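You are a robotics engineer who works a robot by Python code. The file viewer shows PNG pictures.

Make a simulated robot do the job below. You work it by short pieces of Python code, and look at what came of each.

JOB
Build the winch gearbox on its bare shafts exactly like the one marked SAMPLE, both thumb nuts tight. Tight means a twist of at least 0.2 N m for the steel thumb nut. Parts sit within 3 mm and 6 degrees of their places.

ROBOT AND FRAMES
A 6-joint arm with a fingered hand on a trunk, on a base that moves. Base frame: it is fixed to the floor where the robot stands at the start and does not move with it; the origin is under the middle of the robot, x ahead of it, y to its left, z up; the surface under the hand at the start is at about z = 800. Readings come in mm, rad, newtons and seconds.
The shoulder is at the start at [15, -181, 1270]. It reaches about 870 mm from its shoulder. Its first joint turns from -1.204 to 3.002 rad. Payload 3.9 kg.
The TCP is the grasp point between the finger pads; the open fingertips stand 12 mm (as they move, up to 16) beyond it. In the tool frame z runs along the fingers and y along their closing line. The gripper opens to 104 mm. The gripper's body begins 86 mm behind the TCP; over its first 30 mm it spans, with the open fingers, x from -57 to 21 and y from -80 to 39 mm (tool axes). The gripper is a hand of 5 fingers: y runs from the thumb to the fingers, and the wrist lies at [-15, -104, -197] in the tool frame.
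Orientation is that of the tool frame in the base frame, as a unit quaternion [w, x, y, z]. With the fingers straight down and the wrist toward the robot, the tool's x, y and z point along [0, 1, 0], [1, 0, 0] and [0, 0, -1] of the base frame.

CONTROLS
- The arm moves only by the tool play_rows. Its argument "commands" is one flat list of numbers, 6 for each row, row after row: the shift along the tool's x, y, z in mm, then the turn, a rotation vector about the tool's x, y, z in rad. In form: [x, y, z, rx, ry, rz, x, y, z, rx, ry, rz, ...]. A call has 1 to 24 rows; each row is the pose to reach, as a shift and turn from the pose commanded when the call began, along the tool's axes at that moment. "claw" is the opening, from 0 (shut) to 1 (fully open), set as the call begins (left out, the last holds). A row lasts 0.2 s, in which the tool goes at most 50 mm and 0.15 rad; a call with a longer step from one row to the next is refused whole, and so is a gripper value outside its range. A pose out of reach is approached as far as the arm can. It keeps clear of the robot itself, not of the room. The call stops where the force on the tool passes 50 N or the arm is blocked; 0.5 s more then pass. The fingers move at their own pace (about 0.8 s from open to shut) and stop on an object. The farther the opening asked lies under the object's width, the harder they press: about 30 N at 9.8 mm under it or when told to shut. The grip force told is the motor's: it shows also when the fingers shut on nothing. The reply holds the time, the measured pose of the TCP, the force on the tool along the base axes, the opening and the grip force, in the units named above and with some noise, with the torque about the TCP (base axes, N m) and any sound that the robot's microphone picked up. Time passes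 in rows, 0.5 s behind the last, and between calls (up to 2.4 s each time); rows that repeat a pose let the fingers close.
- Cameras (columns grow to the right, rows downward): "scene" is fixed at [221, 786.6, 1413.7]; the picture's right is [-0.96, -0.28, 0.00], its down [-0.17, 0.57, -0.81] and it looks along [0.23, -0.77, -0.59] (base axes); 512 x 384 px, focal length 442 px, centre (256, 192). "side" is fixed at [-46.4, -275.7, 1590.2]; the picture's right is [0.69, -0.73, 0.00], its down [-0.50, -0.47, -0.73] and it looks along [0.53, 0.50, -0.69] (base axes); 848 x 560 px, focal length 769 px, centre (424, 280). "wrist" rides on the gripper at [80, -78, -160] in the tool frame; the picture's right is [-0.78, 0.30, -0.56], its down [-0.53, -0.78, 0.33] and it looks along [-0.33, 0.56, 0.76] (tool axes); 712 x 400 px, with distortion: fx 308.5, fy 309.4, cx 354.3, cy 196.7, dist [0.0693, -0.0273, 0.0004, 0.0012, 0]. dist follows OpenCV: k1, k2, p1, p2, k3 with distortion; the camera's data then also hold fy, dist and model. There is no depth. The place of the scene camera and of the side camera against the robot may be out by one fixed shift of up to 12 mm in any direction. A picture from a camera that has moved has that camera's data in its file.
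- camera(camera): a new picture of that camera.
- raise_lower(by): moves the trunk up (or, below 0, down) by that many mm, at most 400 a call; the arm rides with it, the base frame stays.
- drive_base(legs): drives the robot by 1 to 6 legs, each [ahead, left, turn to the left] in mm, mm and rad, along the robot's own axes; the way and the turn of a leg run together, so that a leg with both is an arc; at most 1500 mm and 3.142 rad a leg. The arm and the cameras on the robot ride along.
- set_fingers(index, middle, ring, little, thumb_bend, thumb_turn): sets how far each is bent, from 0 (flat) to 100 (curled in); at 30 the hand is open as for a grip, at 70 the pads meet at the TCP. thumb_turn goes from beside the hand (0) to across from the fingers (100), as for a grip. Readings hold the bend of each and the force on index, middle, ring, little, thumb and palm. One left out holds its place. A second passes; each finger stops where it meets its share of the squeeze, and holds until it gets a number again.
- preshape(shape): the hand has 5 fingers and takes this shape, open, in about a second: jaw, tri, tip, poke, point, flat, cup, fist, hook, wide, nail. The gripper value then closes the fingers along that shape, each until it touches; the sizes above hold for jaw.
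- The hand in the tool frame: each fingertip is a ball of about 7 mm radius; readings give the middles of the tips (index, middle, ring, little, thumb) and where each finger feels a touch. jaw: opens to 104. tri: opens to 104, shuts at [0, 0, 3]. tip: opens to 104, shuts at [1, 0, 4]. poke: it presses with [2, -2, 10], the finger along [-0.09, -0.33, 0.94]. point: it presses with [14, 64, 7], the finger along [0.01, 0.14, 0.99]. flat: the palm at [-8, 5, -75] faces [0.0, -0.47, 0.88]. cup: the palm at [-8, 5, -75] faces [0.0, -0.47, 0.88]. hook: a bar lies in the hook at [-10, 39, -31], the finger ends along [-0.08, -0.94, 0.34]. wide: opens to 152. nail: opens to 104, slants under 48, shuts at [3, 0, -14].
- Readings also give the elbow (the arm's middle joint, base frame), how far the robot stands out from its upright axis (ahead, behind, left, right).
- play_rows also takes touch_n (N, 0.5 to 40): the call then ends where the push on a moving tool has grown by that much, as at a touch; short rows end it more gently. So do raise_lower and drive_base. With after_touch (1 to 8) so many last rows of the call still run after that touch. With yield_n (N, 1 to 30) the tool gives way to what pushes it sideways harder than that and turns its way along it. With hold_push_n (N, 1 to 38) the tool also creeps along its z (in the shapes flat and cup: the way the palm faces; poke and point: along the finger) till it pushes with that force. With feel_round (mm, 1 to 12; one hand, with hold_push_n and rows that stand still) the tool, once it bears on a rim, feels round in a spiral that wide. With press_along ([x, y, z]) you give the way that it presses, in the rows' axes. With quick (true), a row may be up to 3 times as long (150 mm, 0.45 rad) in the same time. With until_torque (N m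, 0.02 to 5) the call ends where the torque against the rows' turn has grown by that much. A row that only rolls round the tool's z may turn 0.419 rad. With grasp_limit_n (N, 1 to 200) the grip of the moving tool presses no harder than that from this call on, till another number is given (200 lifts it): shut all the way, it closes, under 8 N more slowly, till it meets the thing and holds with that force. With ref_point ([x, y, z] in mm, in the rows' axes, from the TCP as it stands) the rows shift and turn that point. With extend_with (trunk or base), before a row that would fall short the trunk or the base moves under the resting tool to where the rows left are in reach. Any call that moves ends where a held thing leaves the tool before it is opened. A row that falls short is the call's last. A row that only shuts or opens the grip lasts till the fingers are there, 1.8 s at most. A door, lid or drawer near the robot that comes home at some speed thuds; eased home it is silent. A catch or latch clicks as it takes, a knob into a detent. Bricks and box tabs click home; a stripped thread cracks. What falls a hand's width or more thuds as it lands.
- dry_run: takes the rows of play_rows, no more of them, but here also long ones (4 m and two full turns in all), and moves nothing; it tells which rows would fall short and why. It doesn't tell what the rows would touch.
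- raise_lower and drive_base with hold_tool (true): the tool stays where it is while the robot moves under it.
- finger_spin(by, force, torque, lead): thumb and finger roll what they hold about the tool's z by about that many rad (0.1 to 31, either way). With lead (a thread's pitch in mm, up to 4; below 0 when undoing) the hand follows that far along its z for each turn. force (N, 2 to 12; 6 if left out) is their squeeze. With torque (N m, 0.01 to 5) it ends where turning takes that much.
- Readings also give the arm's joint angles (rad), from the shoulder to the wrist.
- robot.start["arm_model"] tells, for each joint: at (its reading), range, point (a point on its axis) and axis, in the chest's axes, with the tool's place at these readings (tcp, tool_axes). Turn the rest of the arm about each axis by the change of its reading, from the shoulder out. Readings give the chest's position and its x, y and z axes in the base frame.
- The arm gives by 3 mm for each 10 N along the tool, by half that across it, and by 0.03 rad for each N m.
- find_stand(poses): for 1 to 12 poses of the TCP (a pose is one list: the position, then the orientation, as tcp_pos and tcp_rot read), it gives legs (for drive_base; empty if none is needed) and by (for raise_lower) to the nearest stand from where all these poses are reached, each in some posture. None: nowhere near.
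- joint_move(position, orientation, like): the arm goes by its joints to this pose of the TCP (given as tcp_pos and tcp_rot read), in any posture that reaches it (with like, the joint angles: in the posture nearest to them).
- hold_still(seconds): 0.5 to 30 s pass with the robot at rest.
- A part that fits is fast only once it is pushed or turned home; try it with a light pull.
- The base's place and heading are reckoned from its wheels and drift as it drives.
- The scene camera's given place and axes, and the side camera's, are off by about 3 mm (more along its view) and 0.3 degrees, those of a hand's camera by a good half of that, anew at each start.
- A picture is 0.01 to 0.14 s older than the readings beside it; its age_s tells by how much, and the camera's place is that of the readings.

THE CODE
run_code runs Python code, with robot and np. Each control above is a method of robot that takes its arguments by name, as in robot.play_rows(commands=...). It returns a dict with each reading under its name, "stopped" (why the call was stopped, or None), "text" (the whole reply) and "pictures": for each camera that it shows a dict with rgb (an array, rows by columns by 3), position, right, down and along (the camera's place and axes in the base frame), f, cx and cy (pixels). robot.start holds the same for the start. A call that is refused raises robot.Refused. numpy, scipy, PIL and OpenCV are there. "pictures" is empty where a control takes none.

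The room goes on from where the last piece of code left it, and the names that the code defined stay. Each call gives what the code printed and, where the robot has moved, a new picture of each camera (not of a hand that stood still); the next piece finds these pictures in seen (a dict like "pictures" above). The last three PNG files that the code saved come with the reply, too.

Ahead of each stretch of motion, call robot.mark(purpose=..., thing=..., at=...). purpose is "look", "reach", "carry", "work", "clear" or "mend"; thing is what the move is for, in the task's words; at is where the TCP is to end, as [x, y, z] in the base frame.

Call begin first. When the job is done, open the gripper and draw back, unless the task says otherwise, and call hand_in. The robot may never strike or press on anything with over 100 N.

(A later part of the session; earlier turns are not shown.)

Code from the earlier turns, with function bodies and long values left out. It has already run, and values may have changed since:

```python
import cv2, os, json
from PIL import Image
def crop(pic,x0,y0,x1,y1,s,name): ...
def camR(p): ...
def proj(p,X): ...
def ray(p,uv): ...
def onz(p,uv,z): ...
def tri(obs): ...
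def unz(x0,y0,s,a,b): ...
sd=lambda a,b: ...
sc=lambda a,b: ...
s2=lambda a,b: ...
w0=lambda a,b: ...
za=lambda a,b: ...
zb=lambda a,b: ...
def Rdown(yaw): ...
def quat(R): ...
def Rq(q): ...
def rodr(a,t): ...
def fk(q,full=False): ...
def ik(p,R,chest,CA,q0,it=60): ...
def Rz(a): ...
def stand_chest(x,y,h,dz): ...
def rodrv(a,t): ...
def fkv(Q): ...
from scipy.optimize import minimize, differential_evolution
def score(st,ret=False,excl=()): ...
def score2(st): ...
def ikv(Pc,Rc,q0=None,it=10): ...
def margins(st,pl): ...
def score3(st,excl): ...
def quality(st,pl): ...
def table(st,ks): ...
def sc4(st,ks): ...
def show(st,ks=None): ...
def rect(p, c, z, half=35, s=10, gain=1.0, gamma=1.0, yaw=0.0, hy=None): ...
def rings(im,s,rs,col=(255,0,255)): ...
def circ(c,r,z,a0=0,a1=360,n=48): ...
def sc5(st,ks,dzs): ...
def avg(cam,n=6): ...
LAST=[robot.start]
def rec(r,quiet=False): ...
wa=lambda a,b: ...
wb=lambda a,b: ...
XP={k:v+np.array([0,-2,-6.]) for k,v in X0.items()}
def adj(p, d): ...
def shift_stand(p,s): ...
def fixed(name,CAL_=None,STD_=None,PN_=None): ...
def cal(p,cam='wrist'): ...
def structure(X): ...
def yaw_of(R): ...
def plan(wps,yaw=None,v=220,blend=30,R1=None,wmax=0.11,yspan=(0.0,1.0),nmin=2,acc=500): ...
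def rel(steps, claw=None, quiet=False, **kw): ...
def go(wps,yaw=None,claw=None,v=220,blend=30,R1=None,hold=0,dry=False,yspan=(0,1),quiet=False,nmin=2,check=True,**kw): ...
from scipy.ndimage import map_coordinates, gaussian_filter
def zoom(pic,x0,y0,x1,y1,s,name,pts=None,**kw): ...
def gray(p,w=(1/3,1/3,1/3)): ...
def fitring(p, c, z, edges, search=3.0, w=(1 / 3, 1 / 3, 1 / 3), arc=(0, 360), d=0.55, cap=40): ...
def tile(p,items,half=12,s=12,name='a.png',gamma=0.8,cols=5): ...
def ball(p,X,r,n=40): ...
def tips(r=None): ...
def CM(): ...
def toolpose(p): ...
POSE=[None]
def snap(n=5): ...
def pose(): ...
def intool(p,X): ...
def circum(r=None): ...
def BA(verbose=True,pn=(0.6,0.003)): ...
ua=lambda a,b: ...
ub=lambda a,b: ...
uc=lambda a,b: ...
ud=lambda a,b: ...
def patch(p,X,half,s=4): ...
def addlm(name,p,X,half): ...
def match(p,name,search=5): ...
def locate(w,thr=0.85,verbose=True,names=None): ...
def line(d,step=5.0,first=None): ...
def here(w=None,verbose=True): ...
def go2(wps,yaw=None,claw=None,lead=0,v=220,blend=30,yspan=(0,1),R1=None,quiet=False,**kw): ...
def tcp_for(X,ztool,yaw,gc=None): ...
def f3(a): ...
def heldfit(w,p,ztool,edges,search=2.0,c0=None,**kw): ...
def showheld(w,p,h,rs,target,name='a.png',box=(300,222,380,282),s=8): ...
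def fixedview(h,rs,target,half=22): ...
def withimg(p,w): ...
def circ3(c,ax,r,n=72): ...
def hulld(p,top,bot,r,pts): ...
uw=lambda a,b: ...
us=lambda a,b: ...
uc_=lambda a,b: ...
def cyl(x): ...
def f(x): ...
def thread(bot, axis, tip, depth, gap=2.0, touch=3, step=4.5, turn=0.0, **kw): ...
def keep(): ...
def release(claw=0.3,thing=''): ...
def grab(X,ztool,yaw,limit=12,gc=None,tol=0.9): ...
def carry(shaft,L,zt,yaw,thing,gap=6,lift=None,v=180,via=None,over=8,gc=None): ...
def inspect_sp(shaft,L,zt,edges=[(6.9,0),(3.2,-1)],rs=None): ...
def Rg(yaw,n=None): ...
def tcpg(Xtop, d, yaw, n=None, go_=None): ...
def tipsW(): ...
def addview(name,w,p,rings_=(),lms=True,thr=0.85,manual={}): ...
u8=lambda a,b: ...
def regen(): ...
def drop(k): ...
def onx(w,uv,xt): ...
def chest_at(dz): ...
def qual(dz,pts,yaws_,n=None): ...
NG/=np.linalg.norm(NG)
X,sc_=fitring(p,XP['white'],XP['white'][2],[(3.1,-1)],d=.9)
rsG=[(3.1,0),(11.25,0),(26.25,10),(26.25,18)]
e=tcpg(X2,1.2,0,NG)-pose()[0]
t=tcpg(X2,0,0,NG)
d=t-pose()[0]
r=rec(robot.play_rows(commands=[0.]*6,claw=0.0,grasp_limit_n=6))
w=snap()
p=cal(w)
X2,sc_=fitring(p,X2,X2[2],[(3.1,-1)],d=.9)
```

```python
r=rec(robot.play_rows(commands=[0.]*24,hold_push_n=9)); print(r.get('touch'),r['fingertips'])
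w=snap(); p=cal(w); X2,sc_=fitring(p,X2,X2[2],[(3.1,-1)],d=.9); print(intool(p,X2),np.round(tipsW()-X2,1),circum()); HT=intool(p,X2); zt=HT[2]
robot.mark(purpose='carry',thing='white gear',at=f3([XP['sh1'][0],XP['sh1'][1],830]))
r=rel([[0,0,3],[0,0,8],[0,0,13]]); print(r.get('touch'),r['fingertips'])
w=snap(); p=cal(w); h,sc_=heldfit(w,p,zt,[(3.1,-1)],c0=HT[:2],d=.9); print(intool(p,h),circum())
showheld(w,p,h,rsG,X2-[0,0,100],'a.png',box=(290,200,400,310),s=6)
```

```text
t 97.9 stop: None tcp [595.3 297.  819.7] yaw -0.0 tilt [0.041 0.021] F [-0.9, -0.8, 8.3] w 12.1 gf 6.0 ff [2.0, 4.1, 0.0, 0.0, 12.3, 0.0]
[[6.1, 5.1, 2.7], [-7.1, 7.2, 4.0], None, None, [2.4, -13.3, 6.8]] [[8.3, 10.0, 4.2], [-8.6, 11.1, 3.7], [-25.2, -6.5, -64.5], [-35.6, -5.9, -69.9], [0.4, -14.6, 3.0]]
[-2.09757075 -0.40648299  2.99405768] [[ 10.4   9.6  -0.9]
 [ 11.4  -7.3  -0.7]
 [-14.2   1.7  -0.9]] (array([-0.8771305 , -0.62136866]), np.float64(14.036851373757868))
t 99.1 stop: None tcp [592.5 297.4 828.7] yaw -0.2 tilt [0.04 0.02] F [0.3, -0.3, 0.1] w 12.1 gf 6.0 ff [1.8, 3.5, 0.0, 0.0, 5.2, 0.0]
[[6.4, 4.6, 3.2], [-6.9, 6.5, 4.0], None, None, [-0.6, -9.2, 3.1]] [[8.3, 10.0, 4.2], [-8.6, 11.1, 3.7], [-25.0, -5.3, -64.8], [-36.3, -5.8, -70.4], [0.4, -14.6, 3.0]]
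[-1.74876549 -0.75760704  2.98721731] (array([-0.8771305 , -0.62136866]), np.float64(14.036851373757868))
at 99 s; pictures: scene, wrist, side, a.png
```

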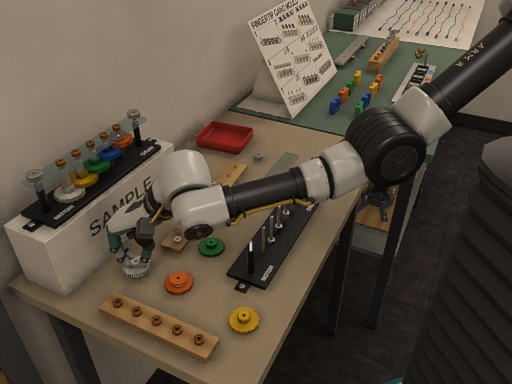

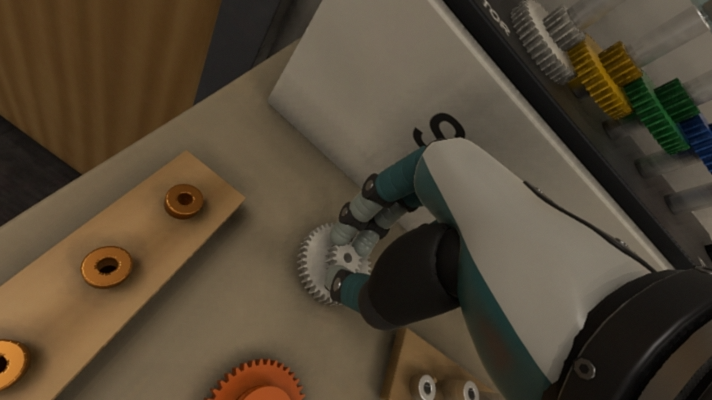

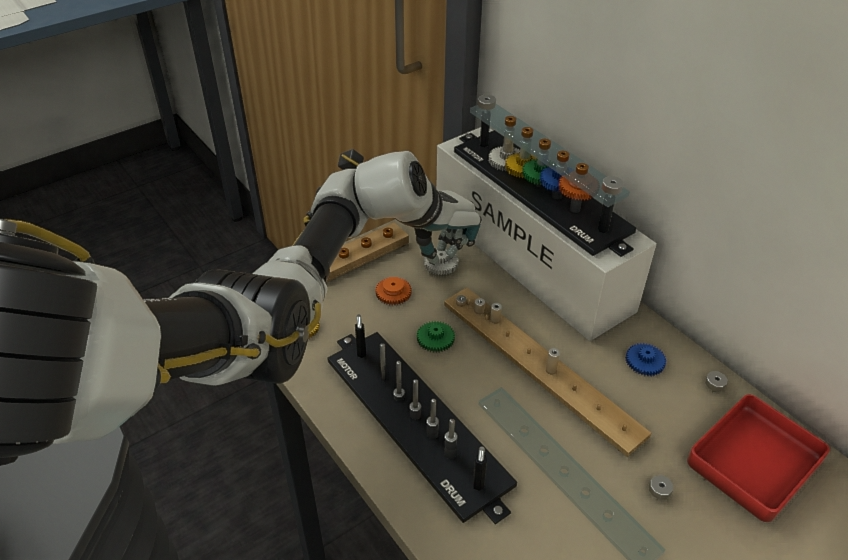

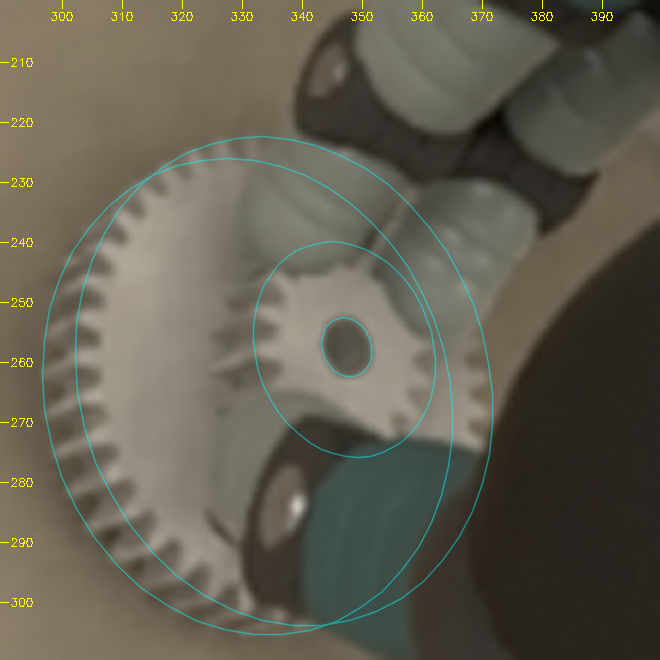

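```python
def carry2(shaft,L,HT,R1,gap=5,over=8,via=[],v=170,b0=30,zmin=0):
    s=XP[shaft]; a0=pose()[0]; t=s+[0,0,L+gap]-R1@HT; zz=max(t[2]+over,zmin)
    return go2([[a0[0],a0[1],zz]]+[[q[0],q[1],zz] for q in via]+[[t[0],t[1],zz],t],R1=R1,v=v,blend=[b0]+[40]*len(via)+[6],yspan=(0.12,0.9))
def inspect_gear(shaft,HT,name='a.png',rs=None):
    rs=rs or rsG
    s=XP[shaft]; w=snap(6); p=here(w); h,sc_=heldfit(w,p,HT[2],[(3.1,-1)],c0=HT[:2],d=.9); print('held',np.round(intool(p,h),2),round(sc_),circum(),'to go',np.round(s+[0,0,18]-h,2))
    ims=[]
    for cam,n,sc2 in (('side','S',8),('scene','C',12)):
        q=withimg(fixed(n),avg(cam,6)); c=proj(q,h-[0,0,10])[0]; hh=240//sc2
        L=[proj(q,circ(h,r_,h[2]-dz)) for r_,dz in rs]+[proj(q,circ(s,3,s[2]-1))]; box=(int(c[0])-hh,int(c[1])-hh,int(c[0])+hh,int(c[1])+hh)
        ims.append(cv2.resize(cv2.addWeighted(zoom(q,*box,sc2,None,gamma=0.7,lines=L),0.5,zoom(q,*box,sc2,None,gamma=0.7),0.5,0),(480,480)))
    Image.fromarray(np.hstack([showheld(w,p,h,rs,s,None,box=(290,215,386,311),s=5)]+ims)).save(name); return h,p
HT=intool(p,h)
r=carry2('sh1',18,HT,Rg(22,NG),via=[[540,270]]); print(r.get('touch'))
h,p=inspect_gear('sh1',HT)
```

```text
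t 103.2 stop: None tcp [373.9 199.8 899.4] yaw 21.8 tilt [0.027 0.03 ] F [-0.3, 0.1, -0.4] w 10.6 gf 4.1 ff [0.9, 3.9, 0.0, 0.1, 4.8, 0.0]
[[5.7, 5.1, 3.6], [-7.0, 7.3, 3.5], None, None, [-1.3, -10.3, 3.2]]
locate 19 rms 0.19 [] [ 0.2  1.2 -0.8 -1.4 -0.8  2.4]
held [-1.58 -0.91  2.98] 37 (array([-0.65647175, -0.95990269]), np.float64(14.440945047475774)) to go [ 2.68 -0.67 -3.38]
at 103 s; pictures: scene, wrist, side, a.png
```

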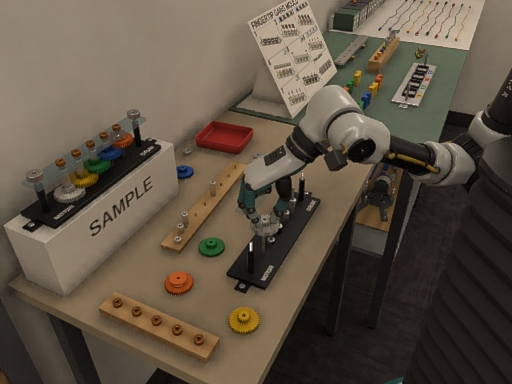

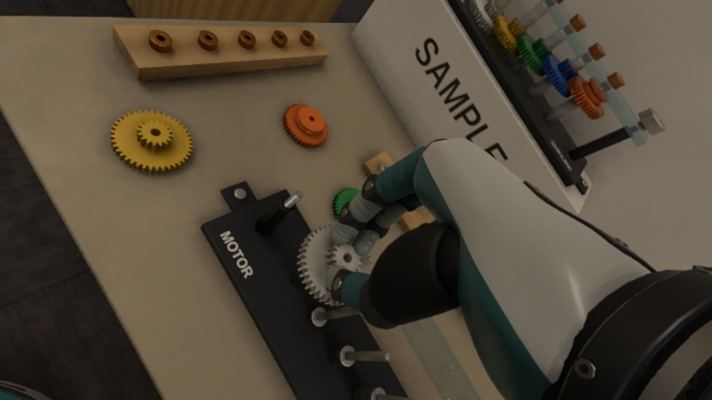

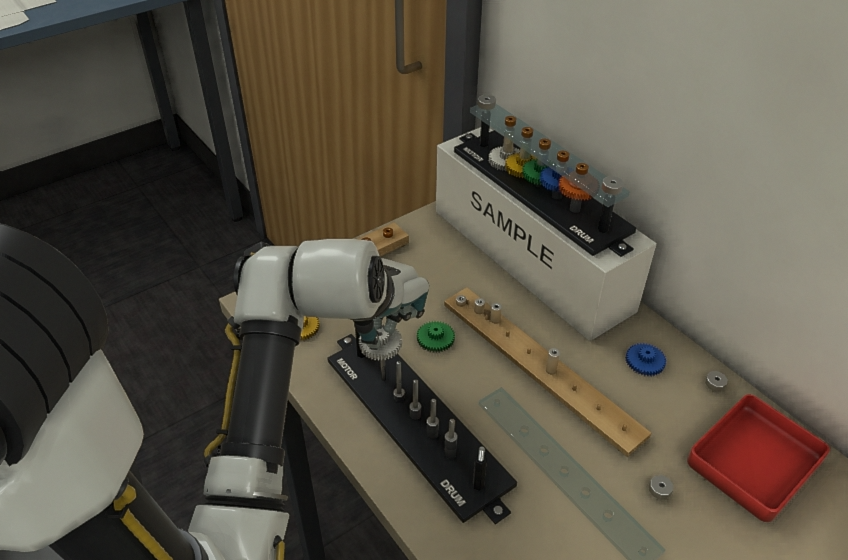

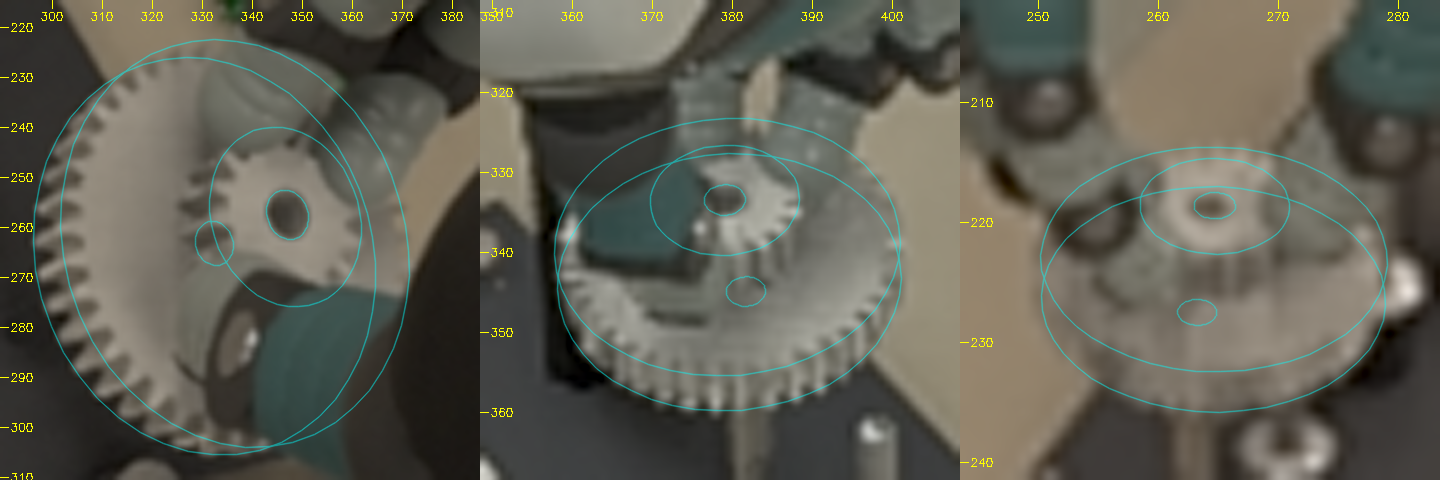

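```python
r=thread(h-[0,0,18],[0,0,1],XP['sh1'],68,touch=3,step=4.5); print(r.get('touch'))
w=snap(6); p=here(w); h,sc_=heldfit(w,p,HT[2],[(11,0)],c0=HT[:2],search=0.3); print(h-XP['sh1'],pose()[0])
```

```text
t 104.6 stop: stopped in row 5: the force on the tool changed by as much as was asked; the commanded pose now lies on the row's line, as far along as the tool got tcp [379.5 198.2 897.7] yaw 21.8 tilt [0.027 0.03 ] F [0.0, -0.4, -0.1] w 9.5 gf 4.9 ff [1.1, 4.0, 0.1, 0.0, 4.9, 0.0]
[[5.8, 4.8, 4.7], [-7.1, 7.0, 3.9], None, None, [-0.7, -10.2, 3.4]]
locate 19 rms 0.24 [] [ 0.7  0.3  0.5 -0.6 -0.4  1.7]
[ 2.52137341 -0.0769191  19.38284701] [378.74091975 199.62593262 898.6230582 ]
at 105 s; pictures: scene, wrist, side
```

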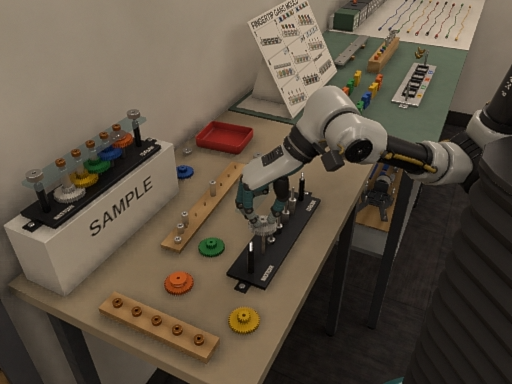

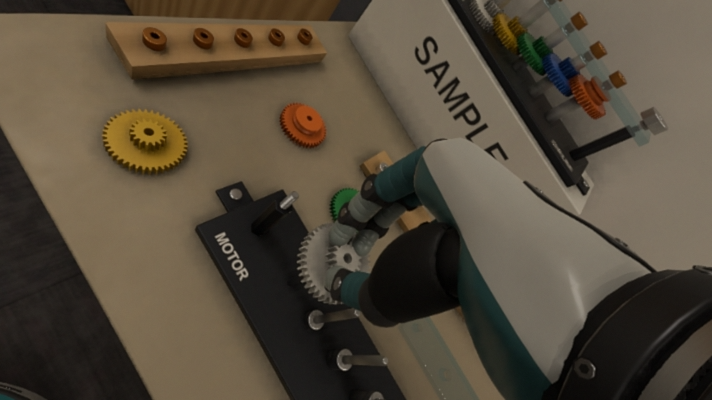

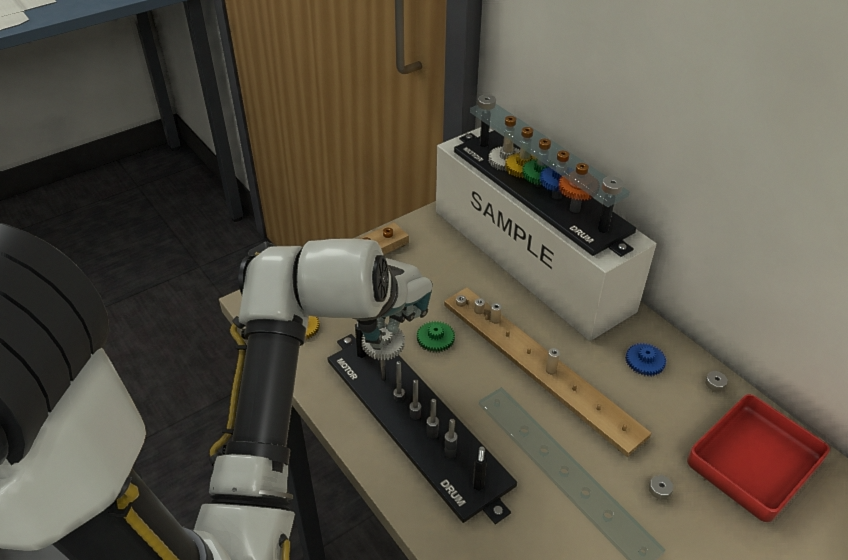

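```python
def held(HT,edges=[(3.1,-1)],d=.9,verbose=True,search=2.0):
    w=snap(6); p=here(w,verbose=False); h,sc_=heldfit(w,p,HT[2],edges,c0=HT[:2],d=d,search=search)
    if verbose: print('in tool',np.round(intool(p,h),2),round(sc_))
    return h,p,w
h,p,w=held(HT); e=XP['sh1']+[0,0,18]-h; print('to go',e)
r=rel([[e[0],e[1],0.3]]*2,quiet=True)
h,p,w=held(HT); e=XP['sh1']+[0,0,18]-h; print('to go',e)
if np.linalg.norm(e[:2])<0.9:
    r=thread(h-[0,0,18],[0,0,1],XP['sh1'],68,touch=3,step=4.5); print(r.get('touch'))
    w=snap(6); p=here(w); a,R=pose(); print(a+R@HT-XP['sh1'],a)
```

```text
in tool [-1.77 -0.98  2.98] 37
to go [-1.61328628  0.57814319 -1.37393579]
in tool [-1.72 -0.96  2.98] 37
to go [-0.18610236 -0.34445869 -1.39271727]
t 108.3 stop: stopped in row 14: the force on the tool changed by as much as was asked; the commanded pose now lies on the row's line, as far along as the tool got tcp [377.  197.7 849.8] yaw 21.8 tilt [0.027 0.03 ] F [-1.6, 1.5, -0.6] w 10.7 gf 6.1 ff [1.5, 3.9, 0.0, 0.0, 6.3, 0.0]
[[6.0, 4.7, 3.8], [-7.3, 6.7, 4.0], None, None, [-0.3, -9.7, 2.7]]
locate 12 rms 0.32 [('cornerMb', np.float64(0.8))] [-0.2  1.  -0.2 -0.8  2.7  3.3]
[ -0.27886835  -0.47595893 -27.84453307] [376.64327933 199.6236469  851.39763306]
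at 108 s; pictures: scene, wrist, side
```

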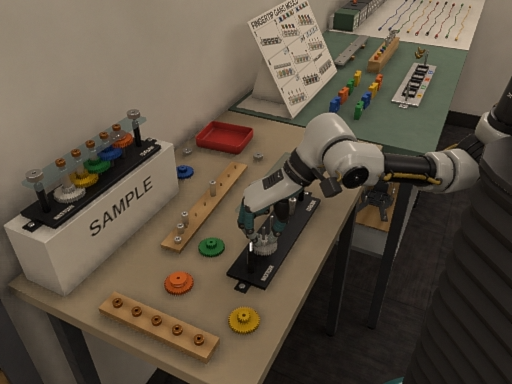

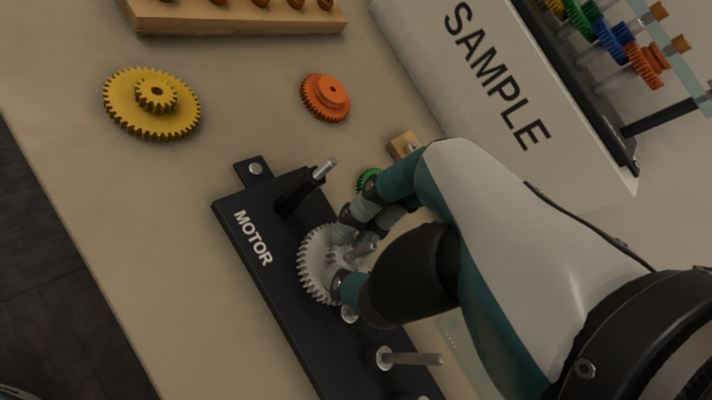

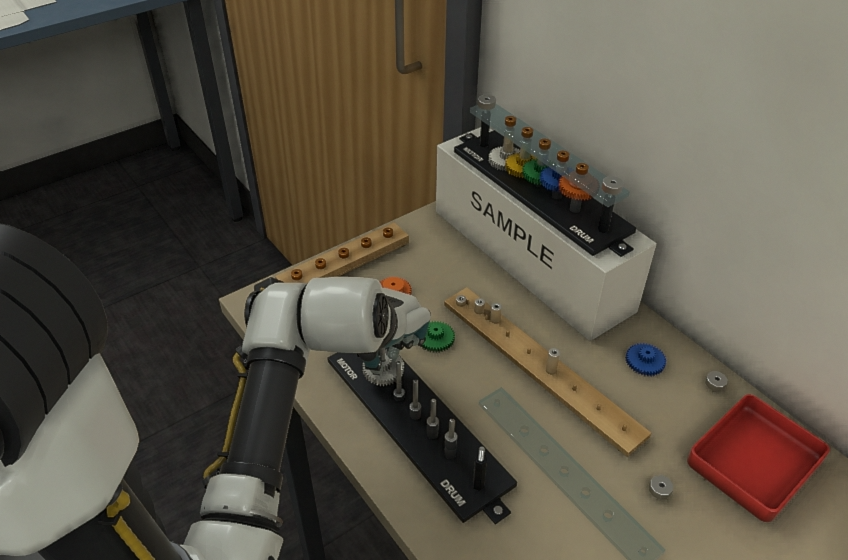

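```python
r=rel(line([-0.5,0.5,-23.5],4,first=[-0.3,0.3,0]),touch_n=4); print(r.get('touch'))
w=snap(6); p=here(w); a,R=pose(); print(a+R@HT-XP['sh1'],a)
```

```text
t 110.3 stop: stopped in row 6: the force on the tool changed by as much as was asked; the commanded pose now lies on the row's line, as far along as the tool got tcp [376.9 199.5 831.5] yaw 21.8 tilt [0.027 0.03 ] F [0.8, 0.1, 0.5] w 10.0 gf 5.3 ff [1.4, 4.4, 0.0, 0.0, 6.1, 0.1]
[[4.7, 4.7, 4.5], [-7.7, 6.7, 3.7], None, None, [-1.4, -11.2, 3.9]]
locate 11 rms 0.23 [] [-0.4 -0.3  0.2  0.5  1.8  3.1]
[ -0.42595401   0.66598282 -47.84620789] [376.49248136 200.76201719 831.3980254 ]
at 110 s; pictures: scene, wrist, side
```

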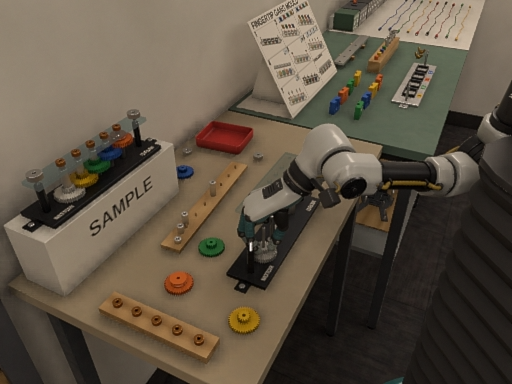

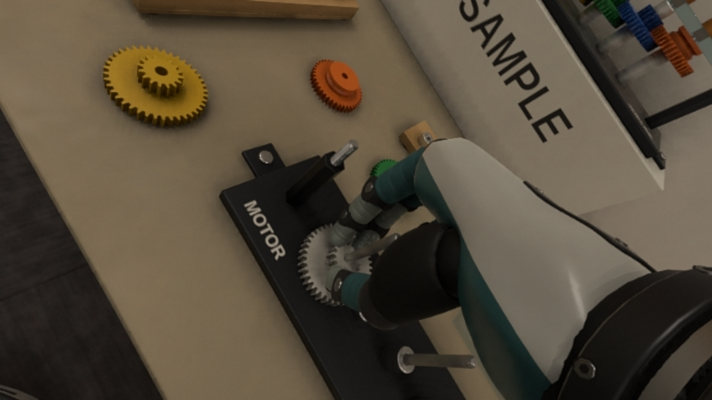

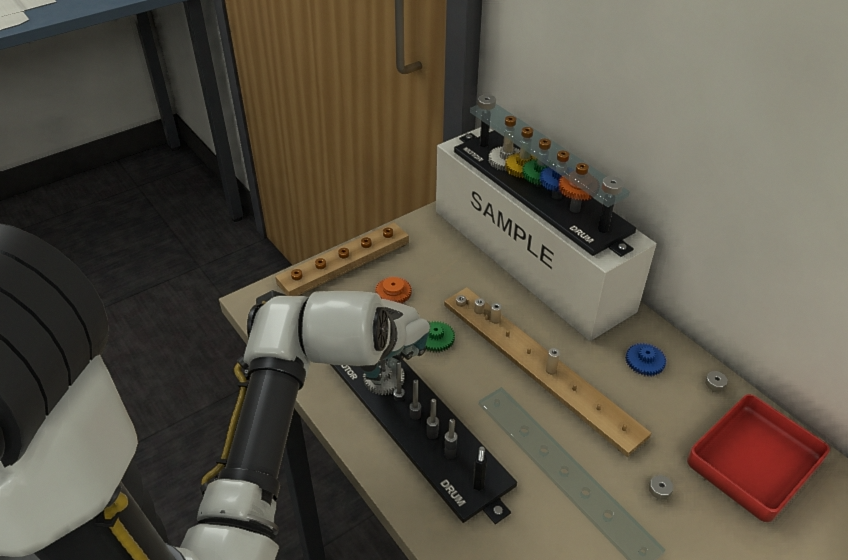

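```python
release(claw=0.26,thing='white gear')
yw=42; p0=pose()[0]; t=tcpg(XP['yellow'],0,yw,NG)
robot.mark(purpose='reach',thing='yellow gear',at=f3(t))
r=go2([[p0[0],p0[1],914],[t[0],t[1],914],t+[0,0,16]],R1=Rg(yw,NG),blend=[16,35],v=200,yspan=(0.25,0.9))
w=snap(); p=here(w); X,sc_=fitring(p,XP['yellow'],XP['yellow'][2],[(3.1,-1)],d=.9); print(X-XP['yellow'],sc_,intool(p,X),r['fingertips'])
```

```text
DRY: would fall short: row 6, 7, 8, 9, 10, 11 (row 6: the arm would meet the robot's body; short by 9.0 mm and 0.017 rad; another posture of the arm reaches the last pose; with extend_with the robot looks for a place from which the rows are in reach)
fingertips at the last pose, as now bent (base frame): [[375.0, 373.0, 834.0], [388.0, 360.0, 833.0], [378.0, 328.0, 894.0], [384.0, 318.0, 899.0], [350.0, 338.0, 833.0]]
Traceback (most recent call last):
  File "code63", line 5, in <module>
    r=go2([[p0[0],p0[1],914],[t[0],t[1],914],t+[0,0,16]],R1=Rg(yw,NG),blend=[16,35],v=200,yspan=(0.25,0.9))
  File "code31", line 12, in go2
    if not d['text'].startswith('every row is in reach'): print('DRY:',d['text']); raise RuntimeError('dry run')
                                                                                   ^^^^^^^^^^^^^^^^^^^^^^^^^^^^^
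RuntimeError: dry run
at 112 s; pictures: scene, wrist, side
```

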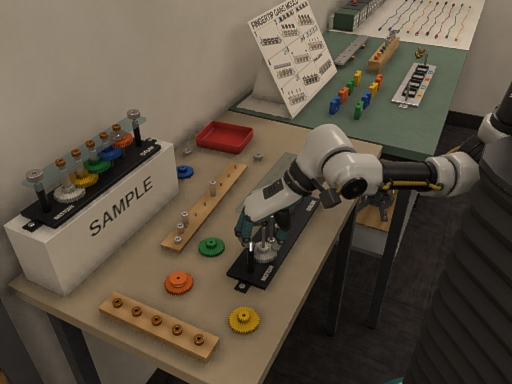

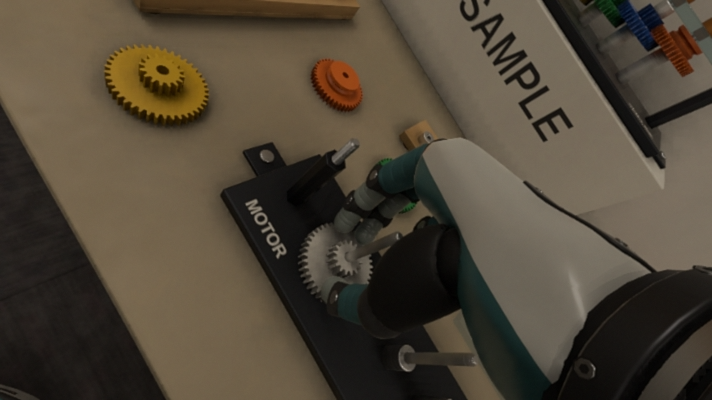

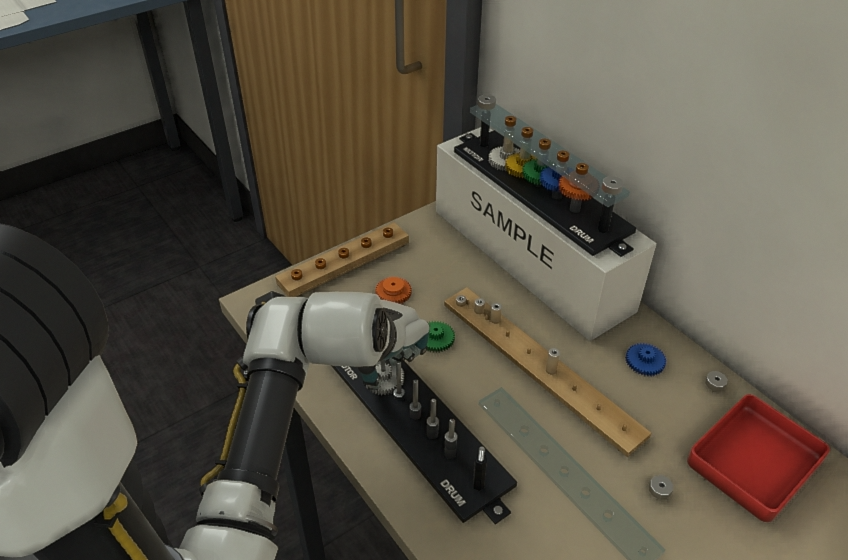

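```python
for yw in (50,60,70,85):
    t=tcpg(XP['yellow'],0,yw,NG); print(yw,end=' ')
    go([[p0[0],p0[1],914],[t[0]+10,t[1]-30,914],t+[0,0,16],t],R1=Rg(yw,NG),blend=[16,35,5],v=200,yspan=(0.22,0.7),dry=True)
for k in ('b1','b2','b3','b5'):
  for yw in (45,60,80):
    t=XP[k]+[0,0,-10]; print(k,yw,end=' ')
    go([[p0[0],p0[1],914],[t[0]+10,t[1]-30,914],t+[0,0,16],t],R1=Rg(yw,NG),blend=[16,35,5],v=200,yspan=(0.22,0.7),dry=True)
```

```text
50 16 would fall short: row 15, 16 (row 15: the arm would meet the robot's body; short by 7.0 mm and 0.0 rad; another posture of the arm reaches the last pose; with extend_with the robot looks for a place from which the rows are in reach)
60 22 every row is in reach
70 24 every row is in reach
85 24 every row is in reach
b1 45 14 would fall short: row 12, 13, 14 (row 12: the arm would meet the robot's body; short by 20.0 mm and 0.0 rad; another posture of the arm reaches the last pose; with extend_with the robot looks for a place from which the rows are in reach)
b1 60 22 every row is in reach
b1 80 24 every row is in reach
b2 45 14 every row is in reach
b2 60 22 every row is in reach
b2 80 24 every row is in reach
b3 45 15 every row is in reach
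b3 60 22 every row is in reach
b3 80 24 every row is in reach
b5 45 17 would fall short: row 17 (row 17: the arm is stretched; short by 6.0 mm and 0.0 rad; the last pose is in reach with the trunk moved by -100.0 mm; with extend_with the robot looks for a place from which the rows are in reach)
b5 60 22 would fall short: row 18, 19, 20, 21, 22 (row 18: the arm is stretched; short by 4.0 mm and 0.0 rad; the last pose is in reach with the trunk moved by -150.0 mm; with extend_with the robot looks for a place from which the rows are in reach)
b5 80 24 would fall short: row 17, 18, 19, 20, 21, 22, 23, 24 (row 17: the arm is stretched; short by 16.0 mm and 0.0 rad; the last pose is in reach with the trunk moved by -200.0 mm; with extend_with the robot looks for a place from which the rows are in reach)
at 112 s; pictures: scene, wrist, side
```

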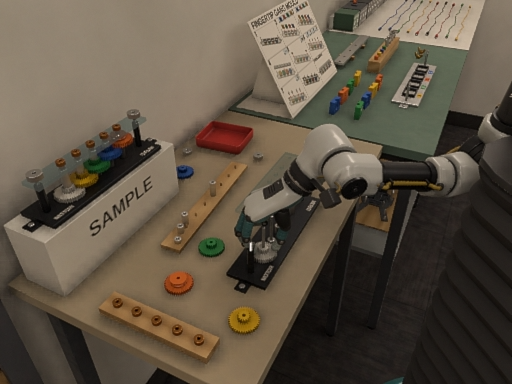

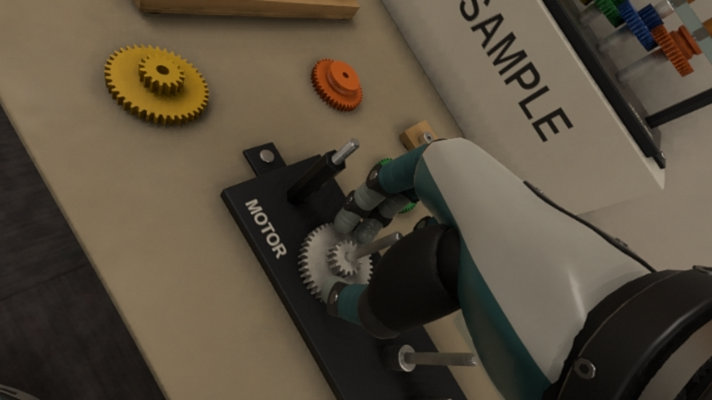

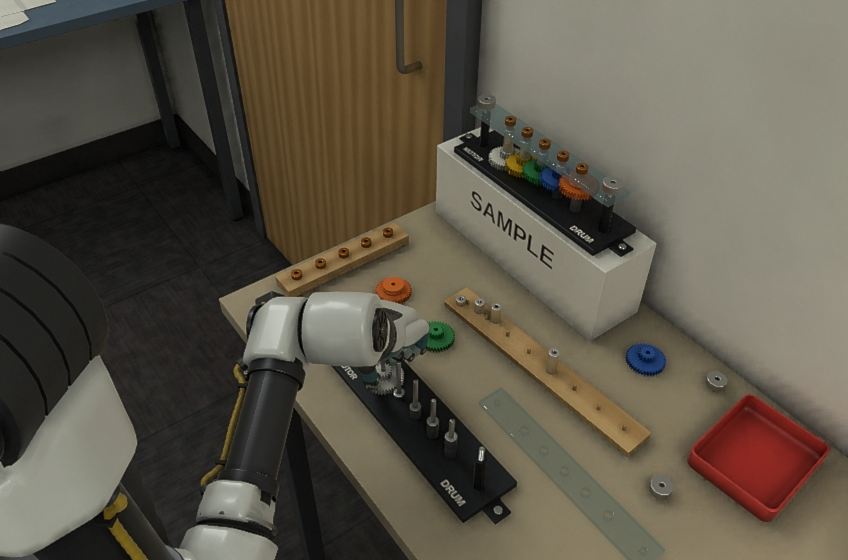

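```python
_plan=plan
def plan(wps,yaw=None,v=220,blend=30,R1=None,wmax=0.135,yspan=(0.0,1.0),nmin=2,acc=500):
    for n in range(nmin,25):
        rows,X=_plan(wps,yaw,v,blend,R1,wmax=100,yspan=yspan,nmin=n,acc=acc)
        st=np.diff(np.vstack([np.zeros(6),rows]),axis=0)
        if np.linalg.norm(st[:,3:],axis=1).max()<=wmax and np.linalg.norm(st[:,:3],axis=1).max()<49: break
    return rows,X
yw=62; t=tcpg(XP['yellow'],0,yw,NG)
r=go2([[p0[0],p0[1],914],[t[0]+3,t[1]-8,914],t+[0,0,16]],R1=Rg(yw,NG),blend=[16,35],v=200,yspan=(0.22,0.8))
w=snap(); p=here(w); X,sc_=fitring(p,XP['yellow'],XP['yellow'][2],[(3.1,-1)],d=.9); print(X-XP['yellow'],sc_,intool(p,X),r['fingertips'])
```

```text
t 115.0 stop: None tcp [368.1 351.8 836.3] yaw 62.2 tilt [0.004 0.042] F [-0.8, 0.4, 0.1] w 25.9 gf 0.1 ff [0.0, 0.1, 0.0, 0.0, 0.0, 0.1]
locate 4 rms 0.17 [] [-0.   0.1  1.   1.1 -0.2  1.6]
[-0.1  0.   0. ] 29.551424026489258 [ 0.2679481  -0.71943658 18.51513904] [[8.8, 19.8, 4.5], [-8.8, 20.8, 4.3], [-24.5, -6.2, -55.1], [-36.5, -7.8, -62.6], [0.6, -22.1, 2.6]]
at 115 s; pictures: scene, wrist, side
```

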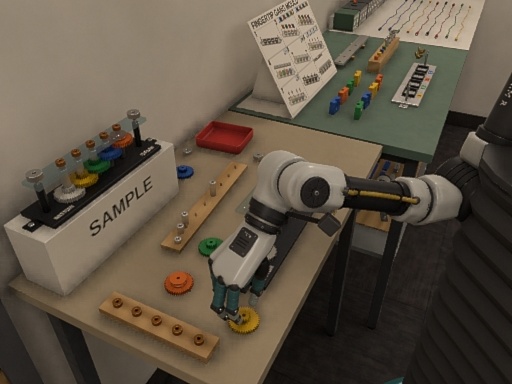

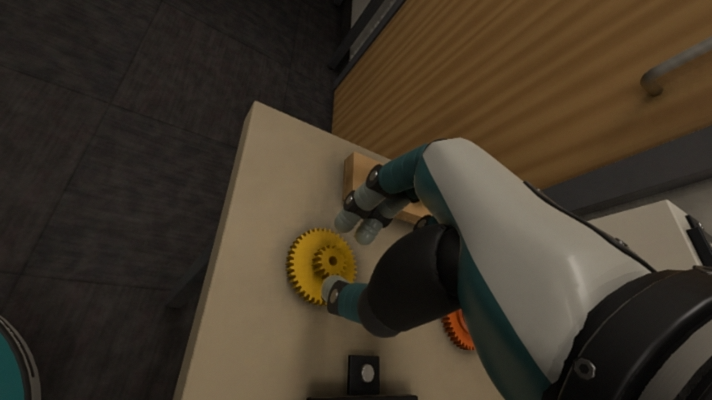

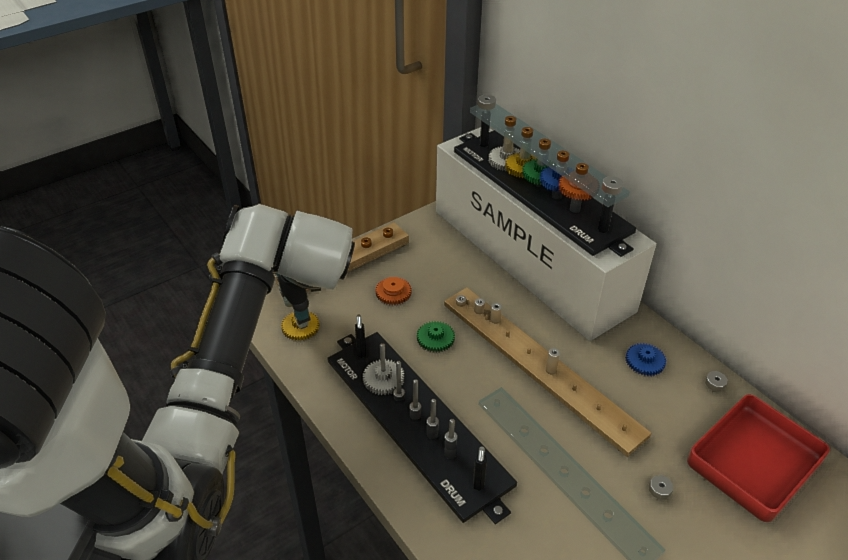

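```python
def grab_gear(X,yw,limit=6,press=9,ztop=4.0,gy=-0.6,edges=[(3.1,-1)],dd=.9):
    R=Rg(yw,NG); t=np.array(X)-R@np.array([-0.7,gy,ztop]); d=t-pose()[0]
    rel([d*[.7,.7,.25],d*[1,1,.6],d*[1,1,.87],d],quiet=True,touch_n=4)
    if LAST[0]['stopped']: print('stopped',LAST[0].get('touch'))
    w=snap(); p=here(w,verbose=False); X2,sc_=fitring(p,X,X[2],edges,d=dd); pre=intool(p,X2); print('before closing',np.round(pre,2),LAST[0]['force'])
    e=(pre-[-0.7,gy,ztop])
    if np.linalg.norm(e[:2])>1.5 or abs(e[2])>0.8: rel([R@e]*2,quiet=True); print('corrected')
    rec(robot.play_rows(commands=[0.]*6,claw=0.0,grasp_limit_n=limit)); print(LAST[0].get('touch'),circum())
    if circum()[1]>(16.5 if limit else 99) and press: raise RuntimeError('not closed')
    if press: rec(robot.play_rows(commands=[0.]*24,hold_push_n=press),True)
    w=snap(); p=here(w,verbose=False); X2,sc_=fitring(p,X2,X[2],edges,d=dd); HT=intool(p,X2); print('seated',np.round(HT,2),np.round(tipsW()-X2,1)[:,2],circum(),LAST[0]['finger forces'])
    if press: POSE[0]=(POSE[0][0],POSE[0][1]-[0,0,3],POSE[0][2])
    return HT
HT=grab_gear(X,yw); drop('yellow')
robot.mark(purpose='carry',thing='yellow gear',at=f3([XP['sh2'][0],XP['sh2'][1],839]))
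a0=pose()[0]; R1=Rg(22,NG); t=XP['sh2']+[0,0,18+4]-R1@HT
r=go2([[a0[0],a0[1],917],[t[0],t[1],917],t],R1=R1,v=170,blend=[25,10],yspan=(0.4,0.92)); print(r.get('touch'))
h,p=inspect_gear('sh2',HT)
```

```text
before closing [-1.59 -1.23  3.49] [0.4, -0.1, -0.7]
t 117.3 stop: None tcp [366.3 354.  821.5] yaw 62.3 tilt [0.004 0.042] F [0.1, 0.7, 0.2] w 9.2 gf 6.0 ff [2.6, 3.4, 0.1, 0.0, 5.5, 0.1]
[[5.1, 6.0, 4.4], [-6.1, 8.1, 4.3], None, None, [1.4, -8.4, 3.6]] (array([-2.17505457, -1.07824771]), np.float64(14.534045677879723))
seated [-1.57  0.34  3.76] [-0.2  0.4 -0.2] (array([-2.17505457, -1.07824771]), np.float64(14.534045677879723)) [3.1, 3.8, 0.1, 0.0, 15.3, 0.0]
t 121.8 stop: None tcp [370.9 164.2 898. ] yaw 22.4 tilt [0.026 0.038] F [0.9, 0.4, -0.8] w 7.9 gf 5.9 ff [3.0, 3.9, 0.1, 0.0, 6.0, 0.0]
[[4.4, 6.1, 3.6], [-5.3, 8.0, 4.4], None, None, [0.7, -8.9, 3.1]]
locate 19 rms 0.17 [] [ 0.8 -0.4 -0.1  0.8  1.9 -0.2]
held [-1.46  0.22  3.75] 32 (array([-2.17505457, -1.07824771]), np.float64(14.534045677879723)) to go [-0.98  0.33 -1.3 ]
at 122 s; pictures: scene, wrist, side, a.png
```

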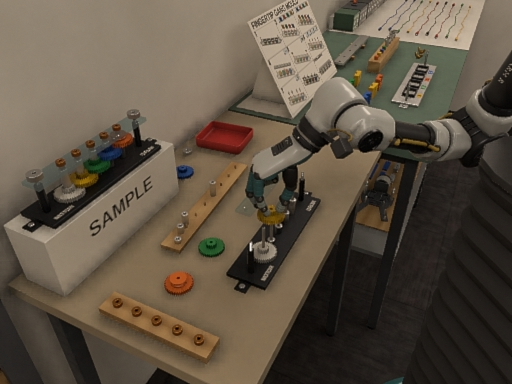

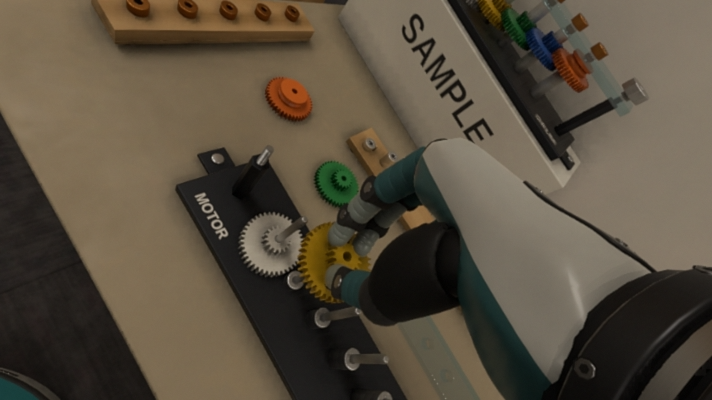

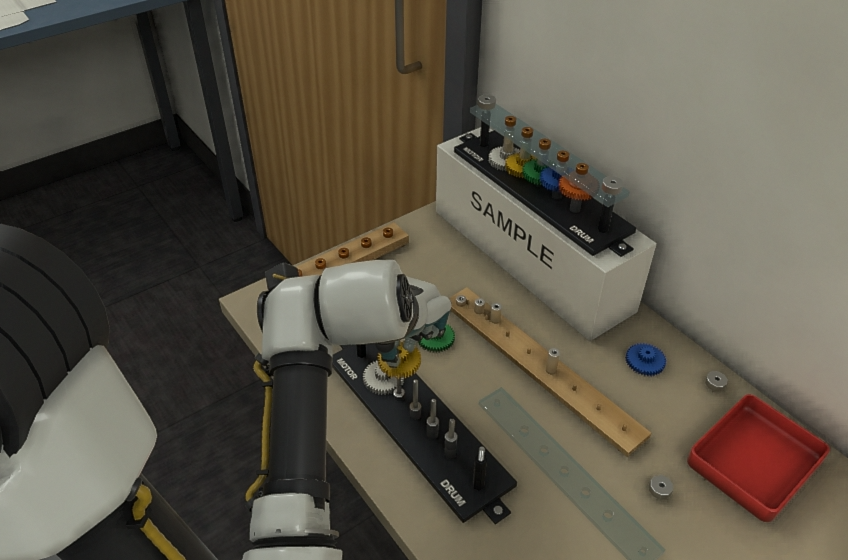

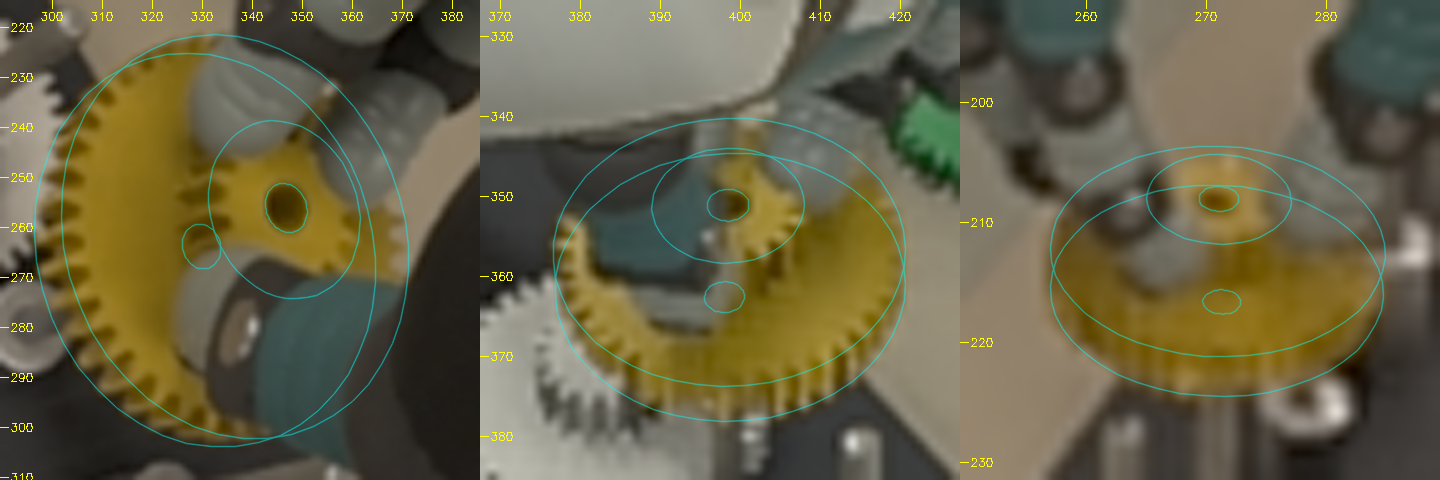

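```python
def toothmask(r,th,Z,m=1.25):
    rp=m*Z/2; pitch=2*np.pi/Z; a=np.abs((th+pitch/2)%pitch-pitch/2)*r
    half=np.pi*m/4-0.08-(r-rp)*0.40
    sd=np.minimum(np.minimum(half-a,rp+m-r),9); sd=np.maximum(sd,(rp-1.25*m)-r)
    return np.clip(0.5+sd/0.8,0,1)
def visible(uv):   # outside the hand in the wrist picture
    poly=np.array([(326,226),(336,205),(420,140),(712,140),(712,400),(345,400),(330,300),(322,290),(322,266),(345,258),(326,246)],np.float32)
    return np.array([cv2.pointPolygonTest(poly,(float(a),float(b)),False)<0 for a,b in uv])
def fitwheel(p,top,Z=40,dz=10,tilt=True,vis=None,wt=(1/3,1/3,1/3),free_xy=False):
    g=gray(p,wt); rp=1.25*Z/2; rr=np.arange(rp-2.6,rp+1.0,0.3); tt=np.radians(np.arange(0,360,0.75 if Z==40 else 2)); Rr,Tt=np.meshgrid(rr,tt); 
    def pts(x):
        ax=np.array([x[0],x[1],1.]); ax/=np.linalg.norm(ax); e1=np.array([1,0,0.])-ax[0]*ax; e1/=np.linalg.norm(e1); e2=np.cross(ax,e1)
        return top+[x[3],x[4],0]-dz*ax+(Rr*np.cos(Tt))[...,None]*e1+(Rr*np.sin(Tt))[...,None]*e2
    P0=pts(np.zeros(5)); ok=visible(proj(p,P0[:,-1]))
    if vis is not None: ok&=vis(P0[:,-1])
    from scipy.ndimage import uniform_filter1d
    def sc(x):
        uv=proj(p,pts(x).reshape(-1,3)); I=map_coordinates(g,[uv[:,1],uv[:,0]],order=1).reshape(Rr.shape)
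        I=I/uniform_filter1d(I.mean(1),len(tt)*2//Z,mode='wrap')[:,None]
        M=toothmask(Rr,Tt-x[2],Z); return np.corrcoef(I[ok].ravel(),M[ok].ravel())[0,1]
    ph=np.linspace(0,2*np.pi/Z,12,endpoint=False); best=None
    for t0 in ([(0,0),(.03,0),(-.03,0),(0,.03),(0,-.03)] if tilt else [(0,0)]):
        a=ph[np.argmax([sc(np.array([*t0,q,0,0])) for q in ph])]
        def un(y): return np.array([y[0]*tilt,y[1]*tilt,y[2],y[3]*20*free_xy,y[4]*20*free_xy])
        y0=np.array([*t0,a,0,0]); so=minimize(lambda y:-sc(un(y))+tilt*2*(y[0]**2+y[1]**2),y0,method='Nelder-Mead',options=dict(initial_simplex=np.vstack([y0,y0+0.012*np.eye(5)]),xatol=3e-4,fatol=1e-4))
        if best is None or so.fun<best.fun: best=so
    x=un(best.x); return x,sc(x),ok.mean()
def gearline(top,x,Z,dz):
    ax=np.array([x[0],x[1],1.]); ax/=np.linalg.norm(ax); e1=np.array([1,0,0.])-ax[0]*ax; e2=np.cross(ax,e1); rp=1.25*Z/2; o=[]
    for k in range(Z+1):
        for rr,hw in ((rp-1.56,1.5),(rp+1.25,0.42),(rp+1.25,-0.42),(rp-1.56,-1.5)):
            a=x[2]+k*2*np.pi/Z-hw/rr; o.append(top+[x[3],x[4],0]-dz*ax+rr*(np.cos(a)*e1+np.sin(a)*e2))
    return np.array(o)
ZB=XP['cornerMa'][2]; print('base top',ZB)
def meshfit(h,p,k,name='a.png'):
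    x,c,f_=fitwheel(p,h); print('held wheel tilt',np.round(x[:2],3),'phase %.2f'%np.degrees(x[2]),'corr %.2f vis %.2f'%(c,f_))
    s0=XP[f'sh{k-1}']; tp=np.array([s0[0],s0[1],ZB+18+9*(k-2)])
    hull=cv2.convexHull(np.vstack([proj(p,circ(h,27,h[2]-10)),proj(p,circ(h,27,h[2]-18))]).astype(np.float32))
    hull2=cv2.convexHull(np.vstack([proj(p,circ(s0,3.6,s0[2])),proj(p,circ(s0,3.6,tp[2]))]).astype(np.float32))
    vis=lambda P_:np.array([cv2.pointPolygonTest(hull,(float(a),float(b)),False)<0 and cv2.pointPolygonTest(hull2,(float(a),float(b)),True)<-2 for a,b in proj(p,P_)])
    y,c,f_=fitwheel(p,tp,16,0,tilt=False,vis=vis,free_xy=True); print('pinion phase %.2f'%np.degrees(y[2]),np.round(y[3:],2),'corr %.2f vis %.2f'%(c,f_))
    u=XP[f'sh{k}']-s0; al=np.arctan2(u[1],u[0]); cp=np.pi*1.25
    sp=10*(y[2]-al); sw=-25*(x[2]-al-np.pi); e=(sp+cp/2-sw+cp/2)%cp-cp/2; turn=-e/25
    print('turn deg %.2f'%np.degrees(turn))
    box=(235,205,385,320); L=[proj(p,gearline(h,x,40,10)),proj(p,gearline(tp,y,16,0))]
    Image.fromarray(cv2.addWeighted(zoom(p,*box,7,None,gamma=0.7,lines=L),0.45,zoom(p,*box,7,None,gamma=0.7),0.55,0)).save(name)
    return np.array([x[0],x[1],1.]),turn
ax,turn=meshfit(h,p,2)
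```

```text
base top 809.0106861349602
held wheel tilt [-0.018  0.019] phase 4.58 corr 0.87 vis 0.41
pinion phase 8.39 [0.51 0.25] corr 0.81 vis 0.83
turn deg -0.17
at 122 s; pictures: a.png
```

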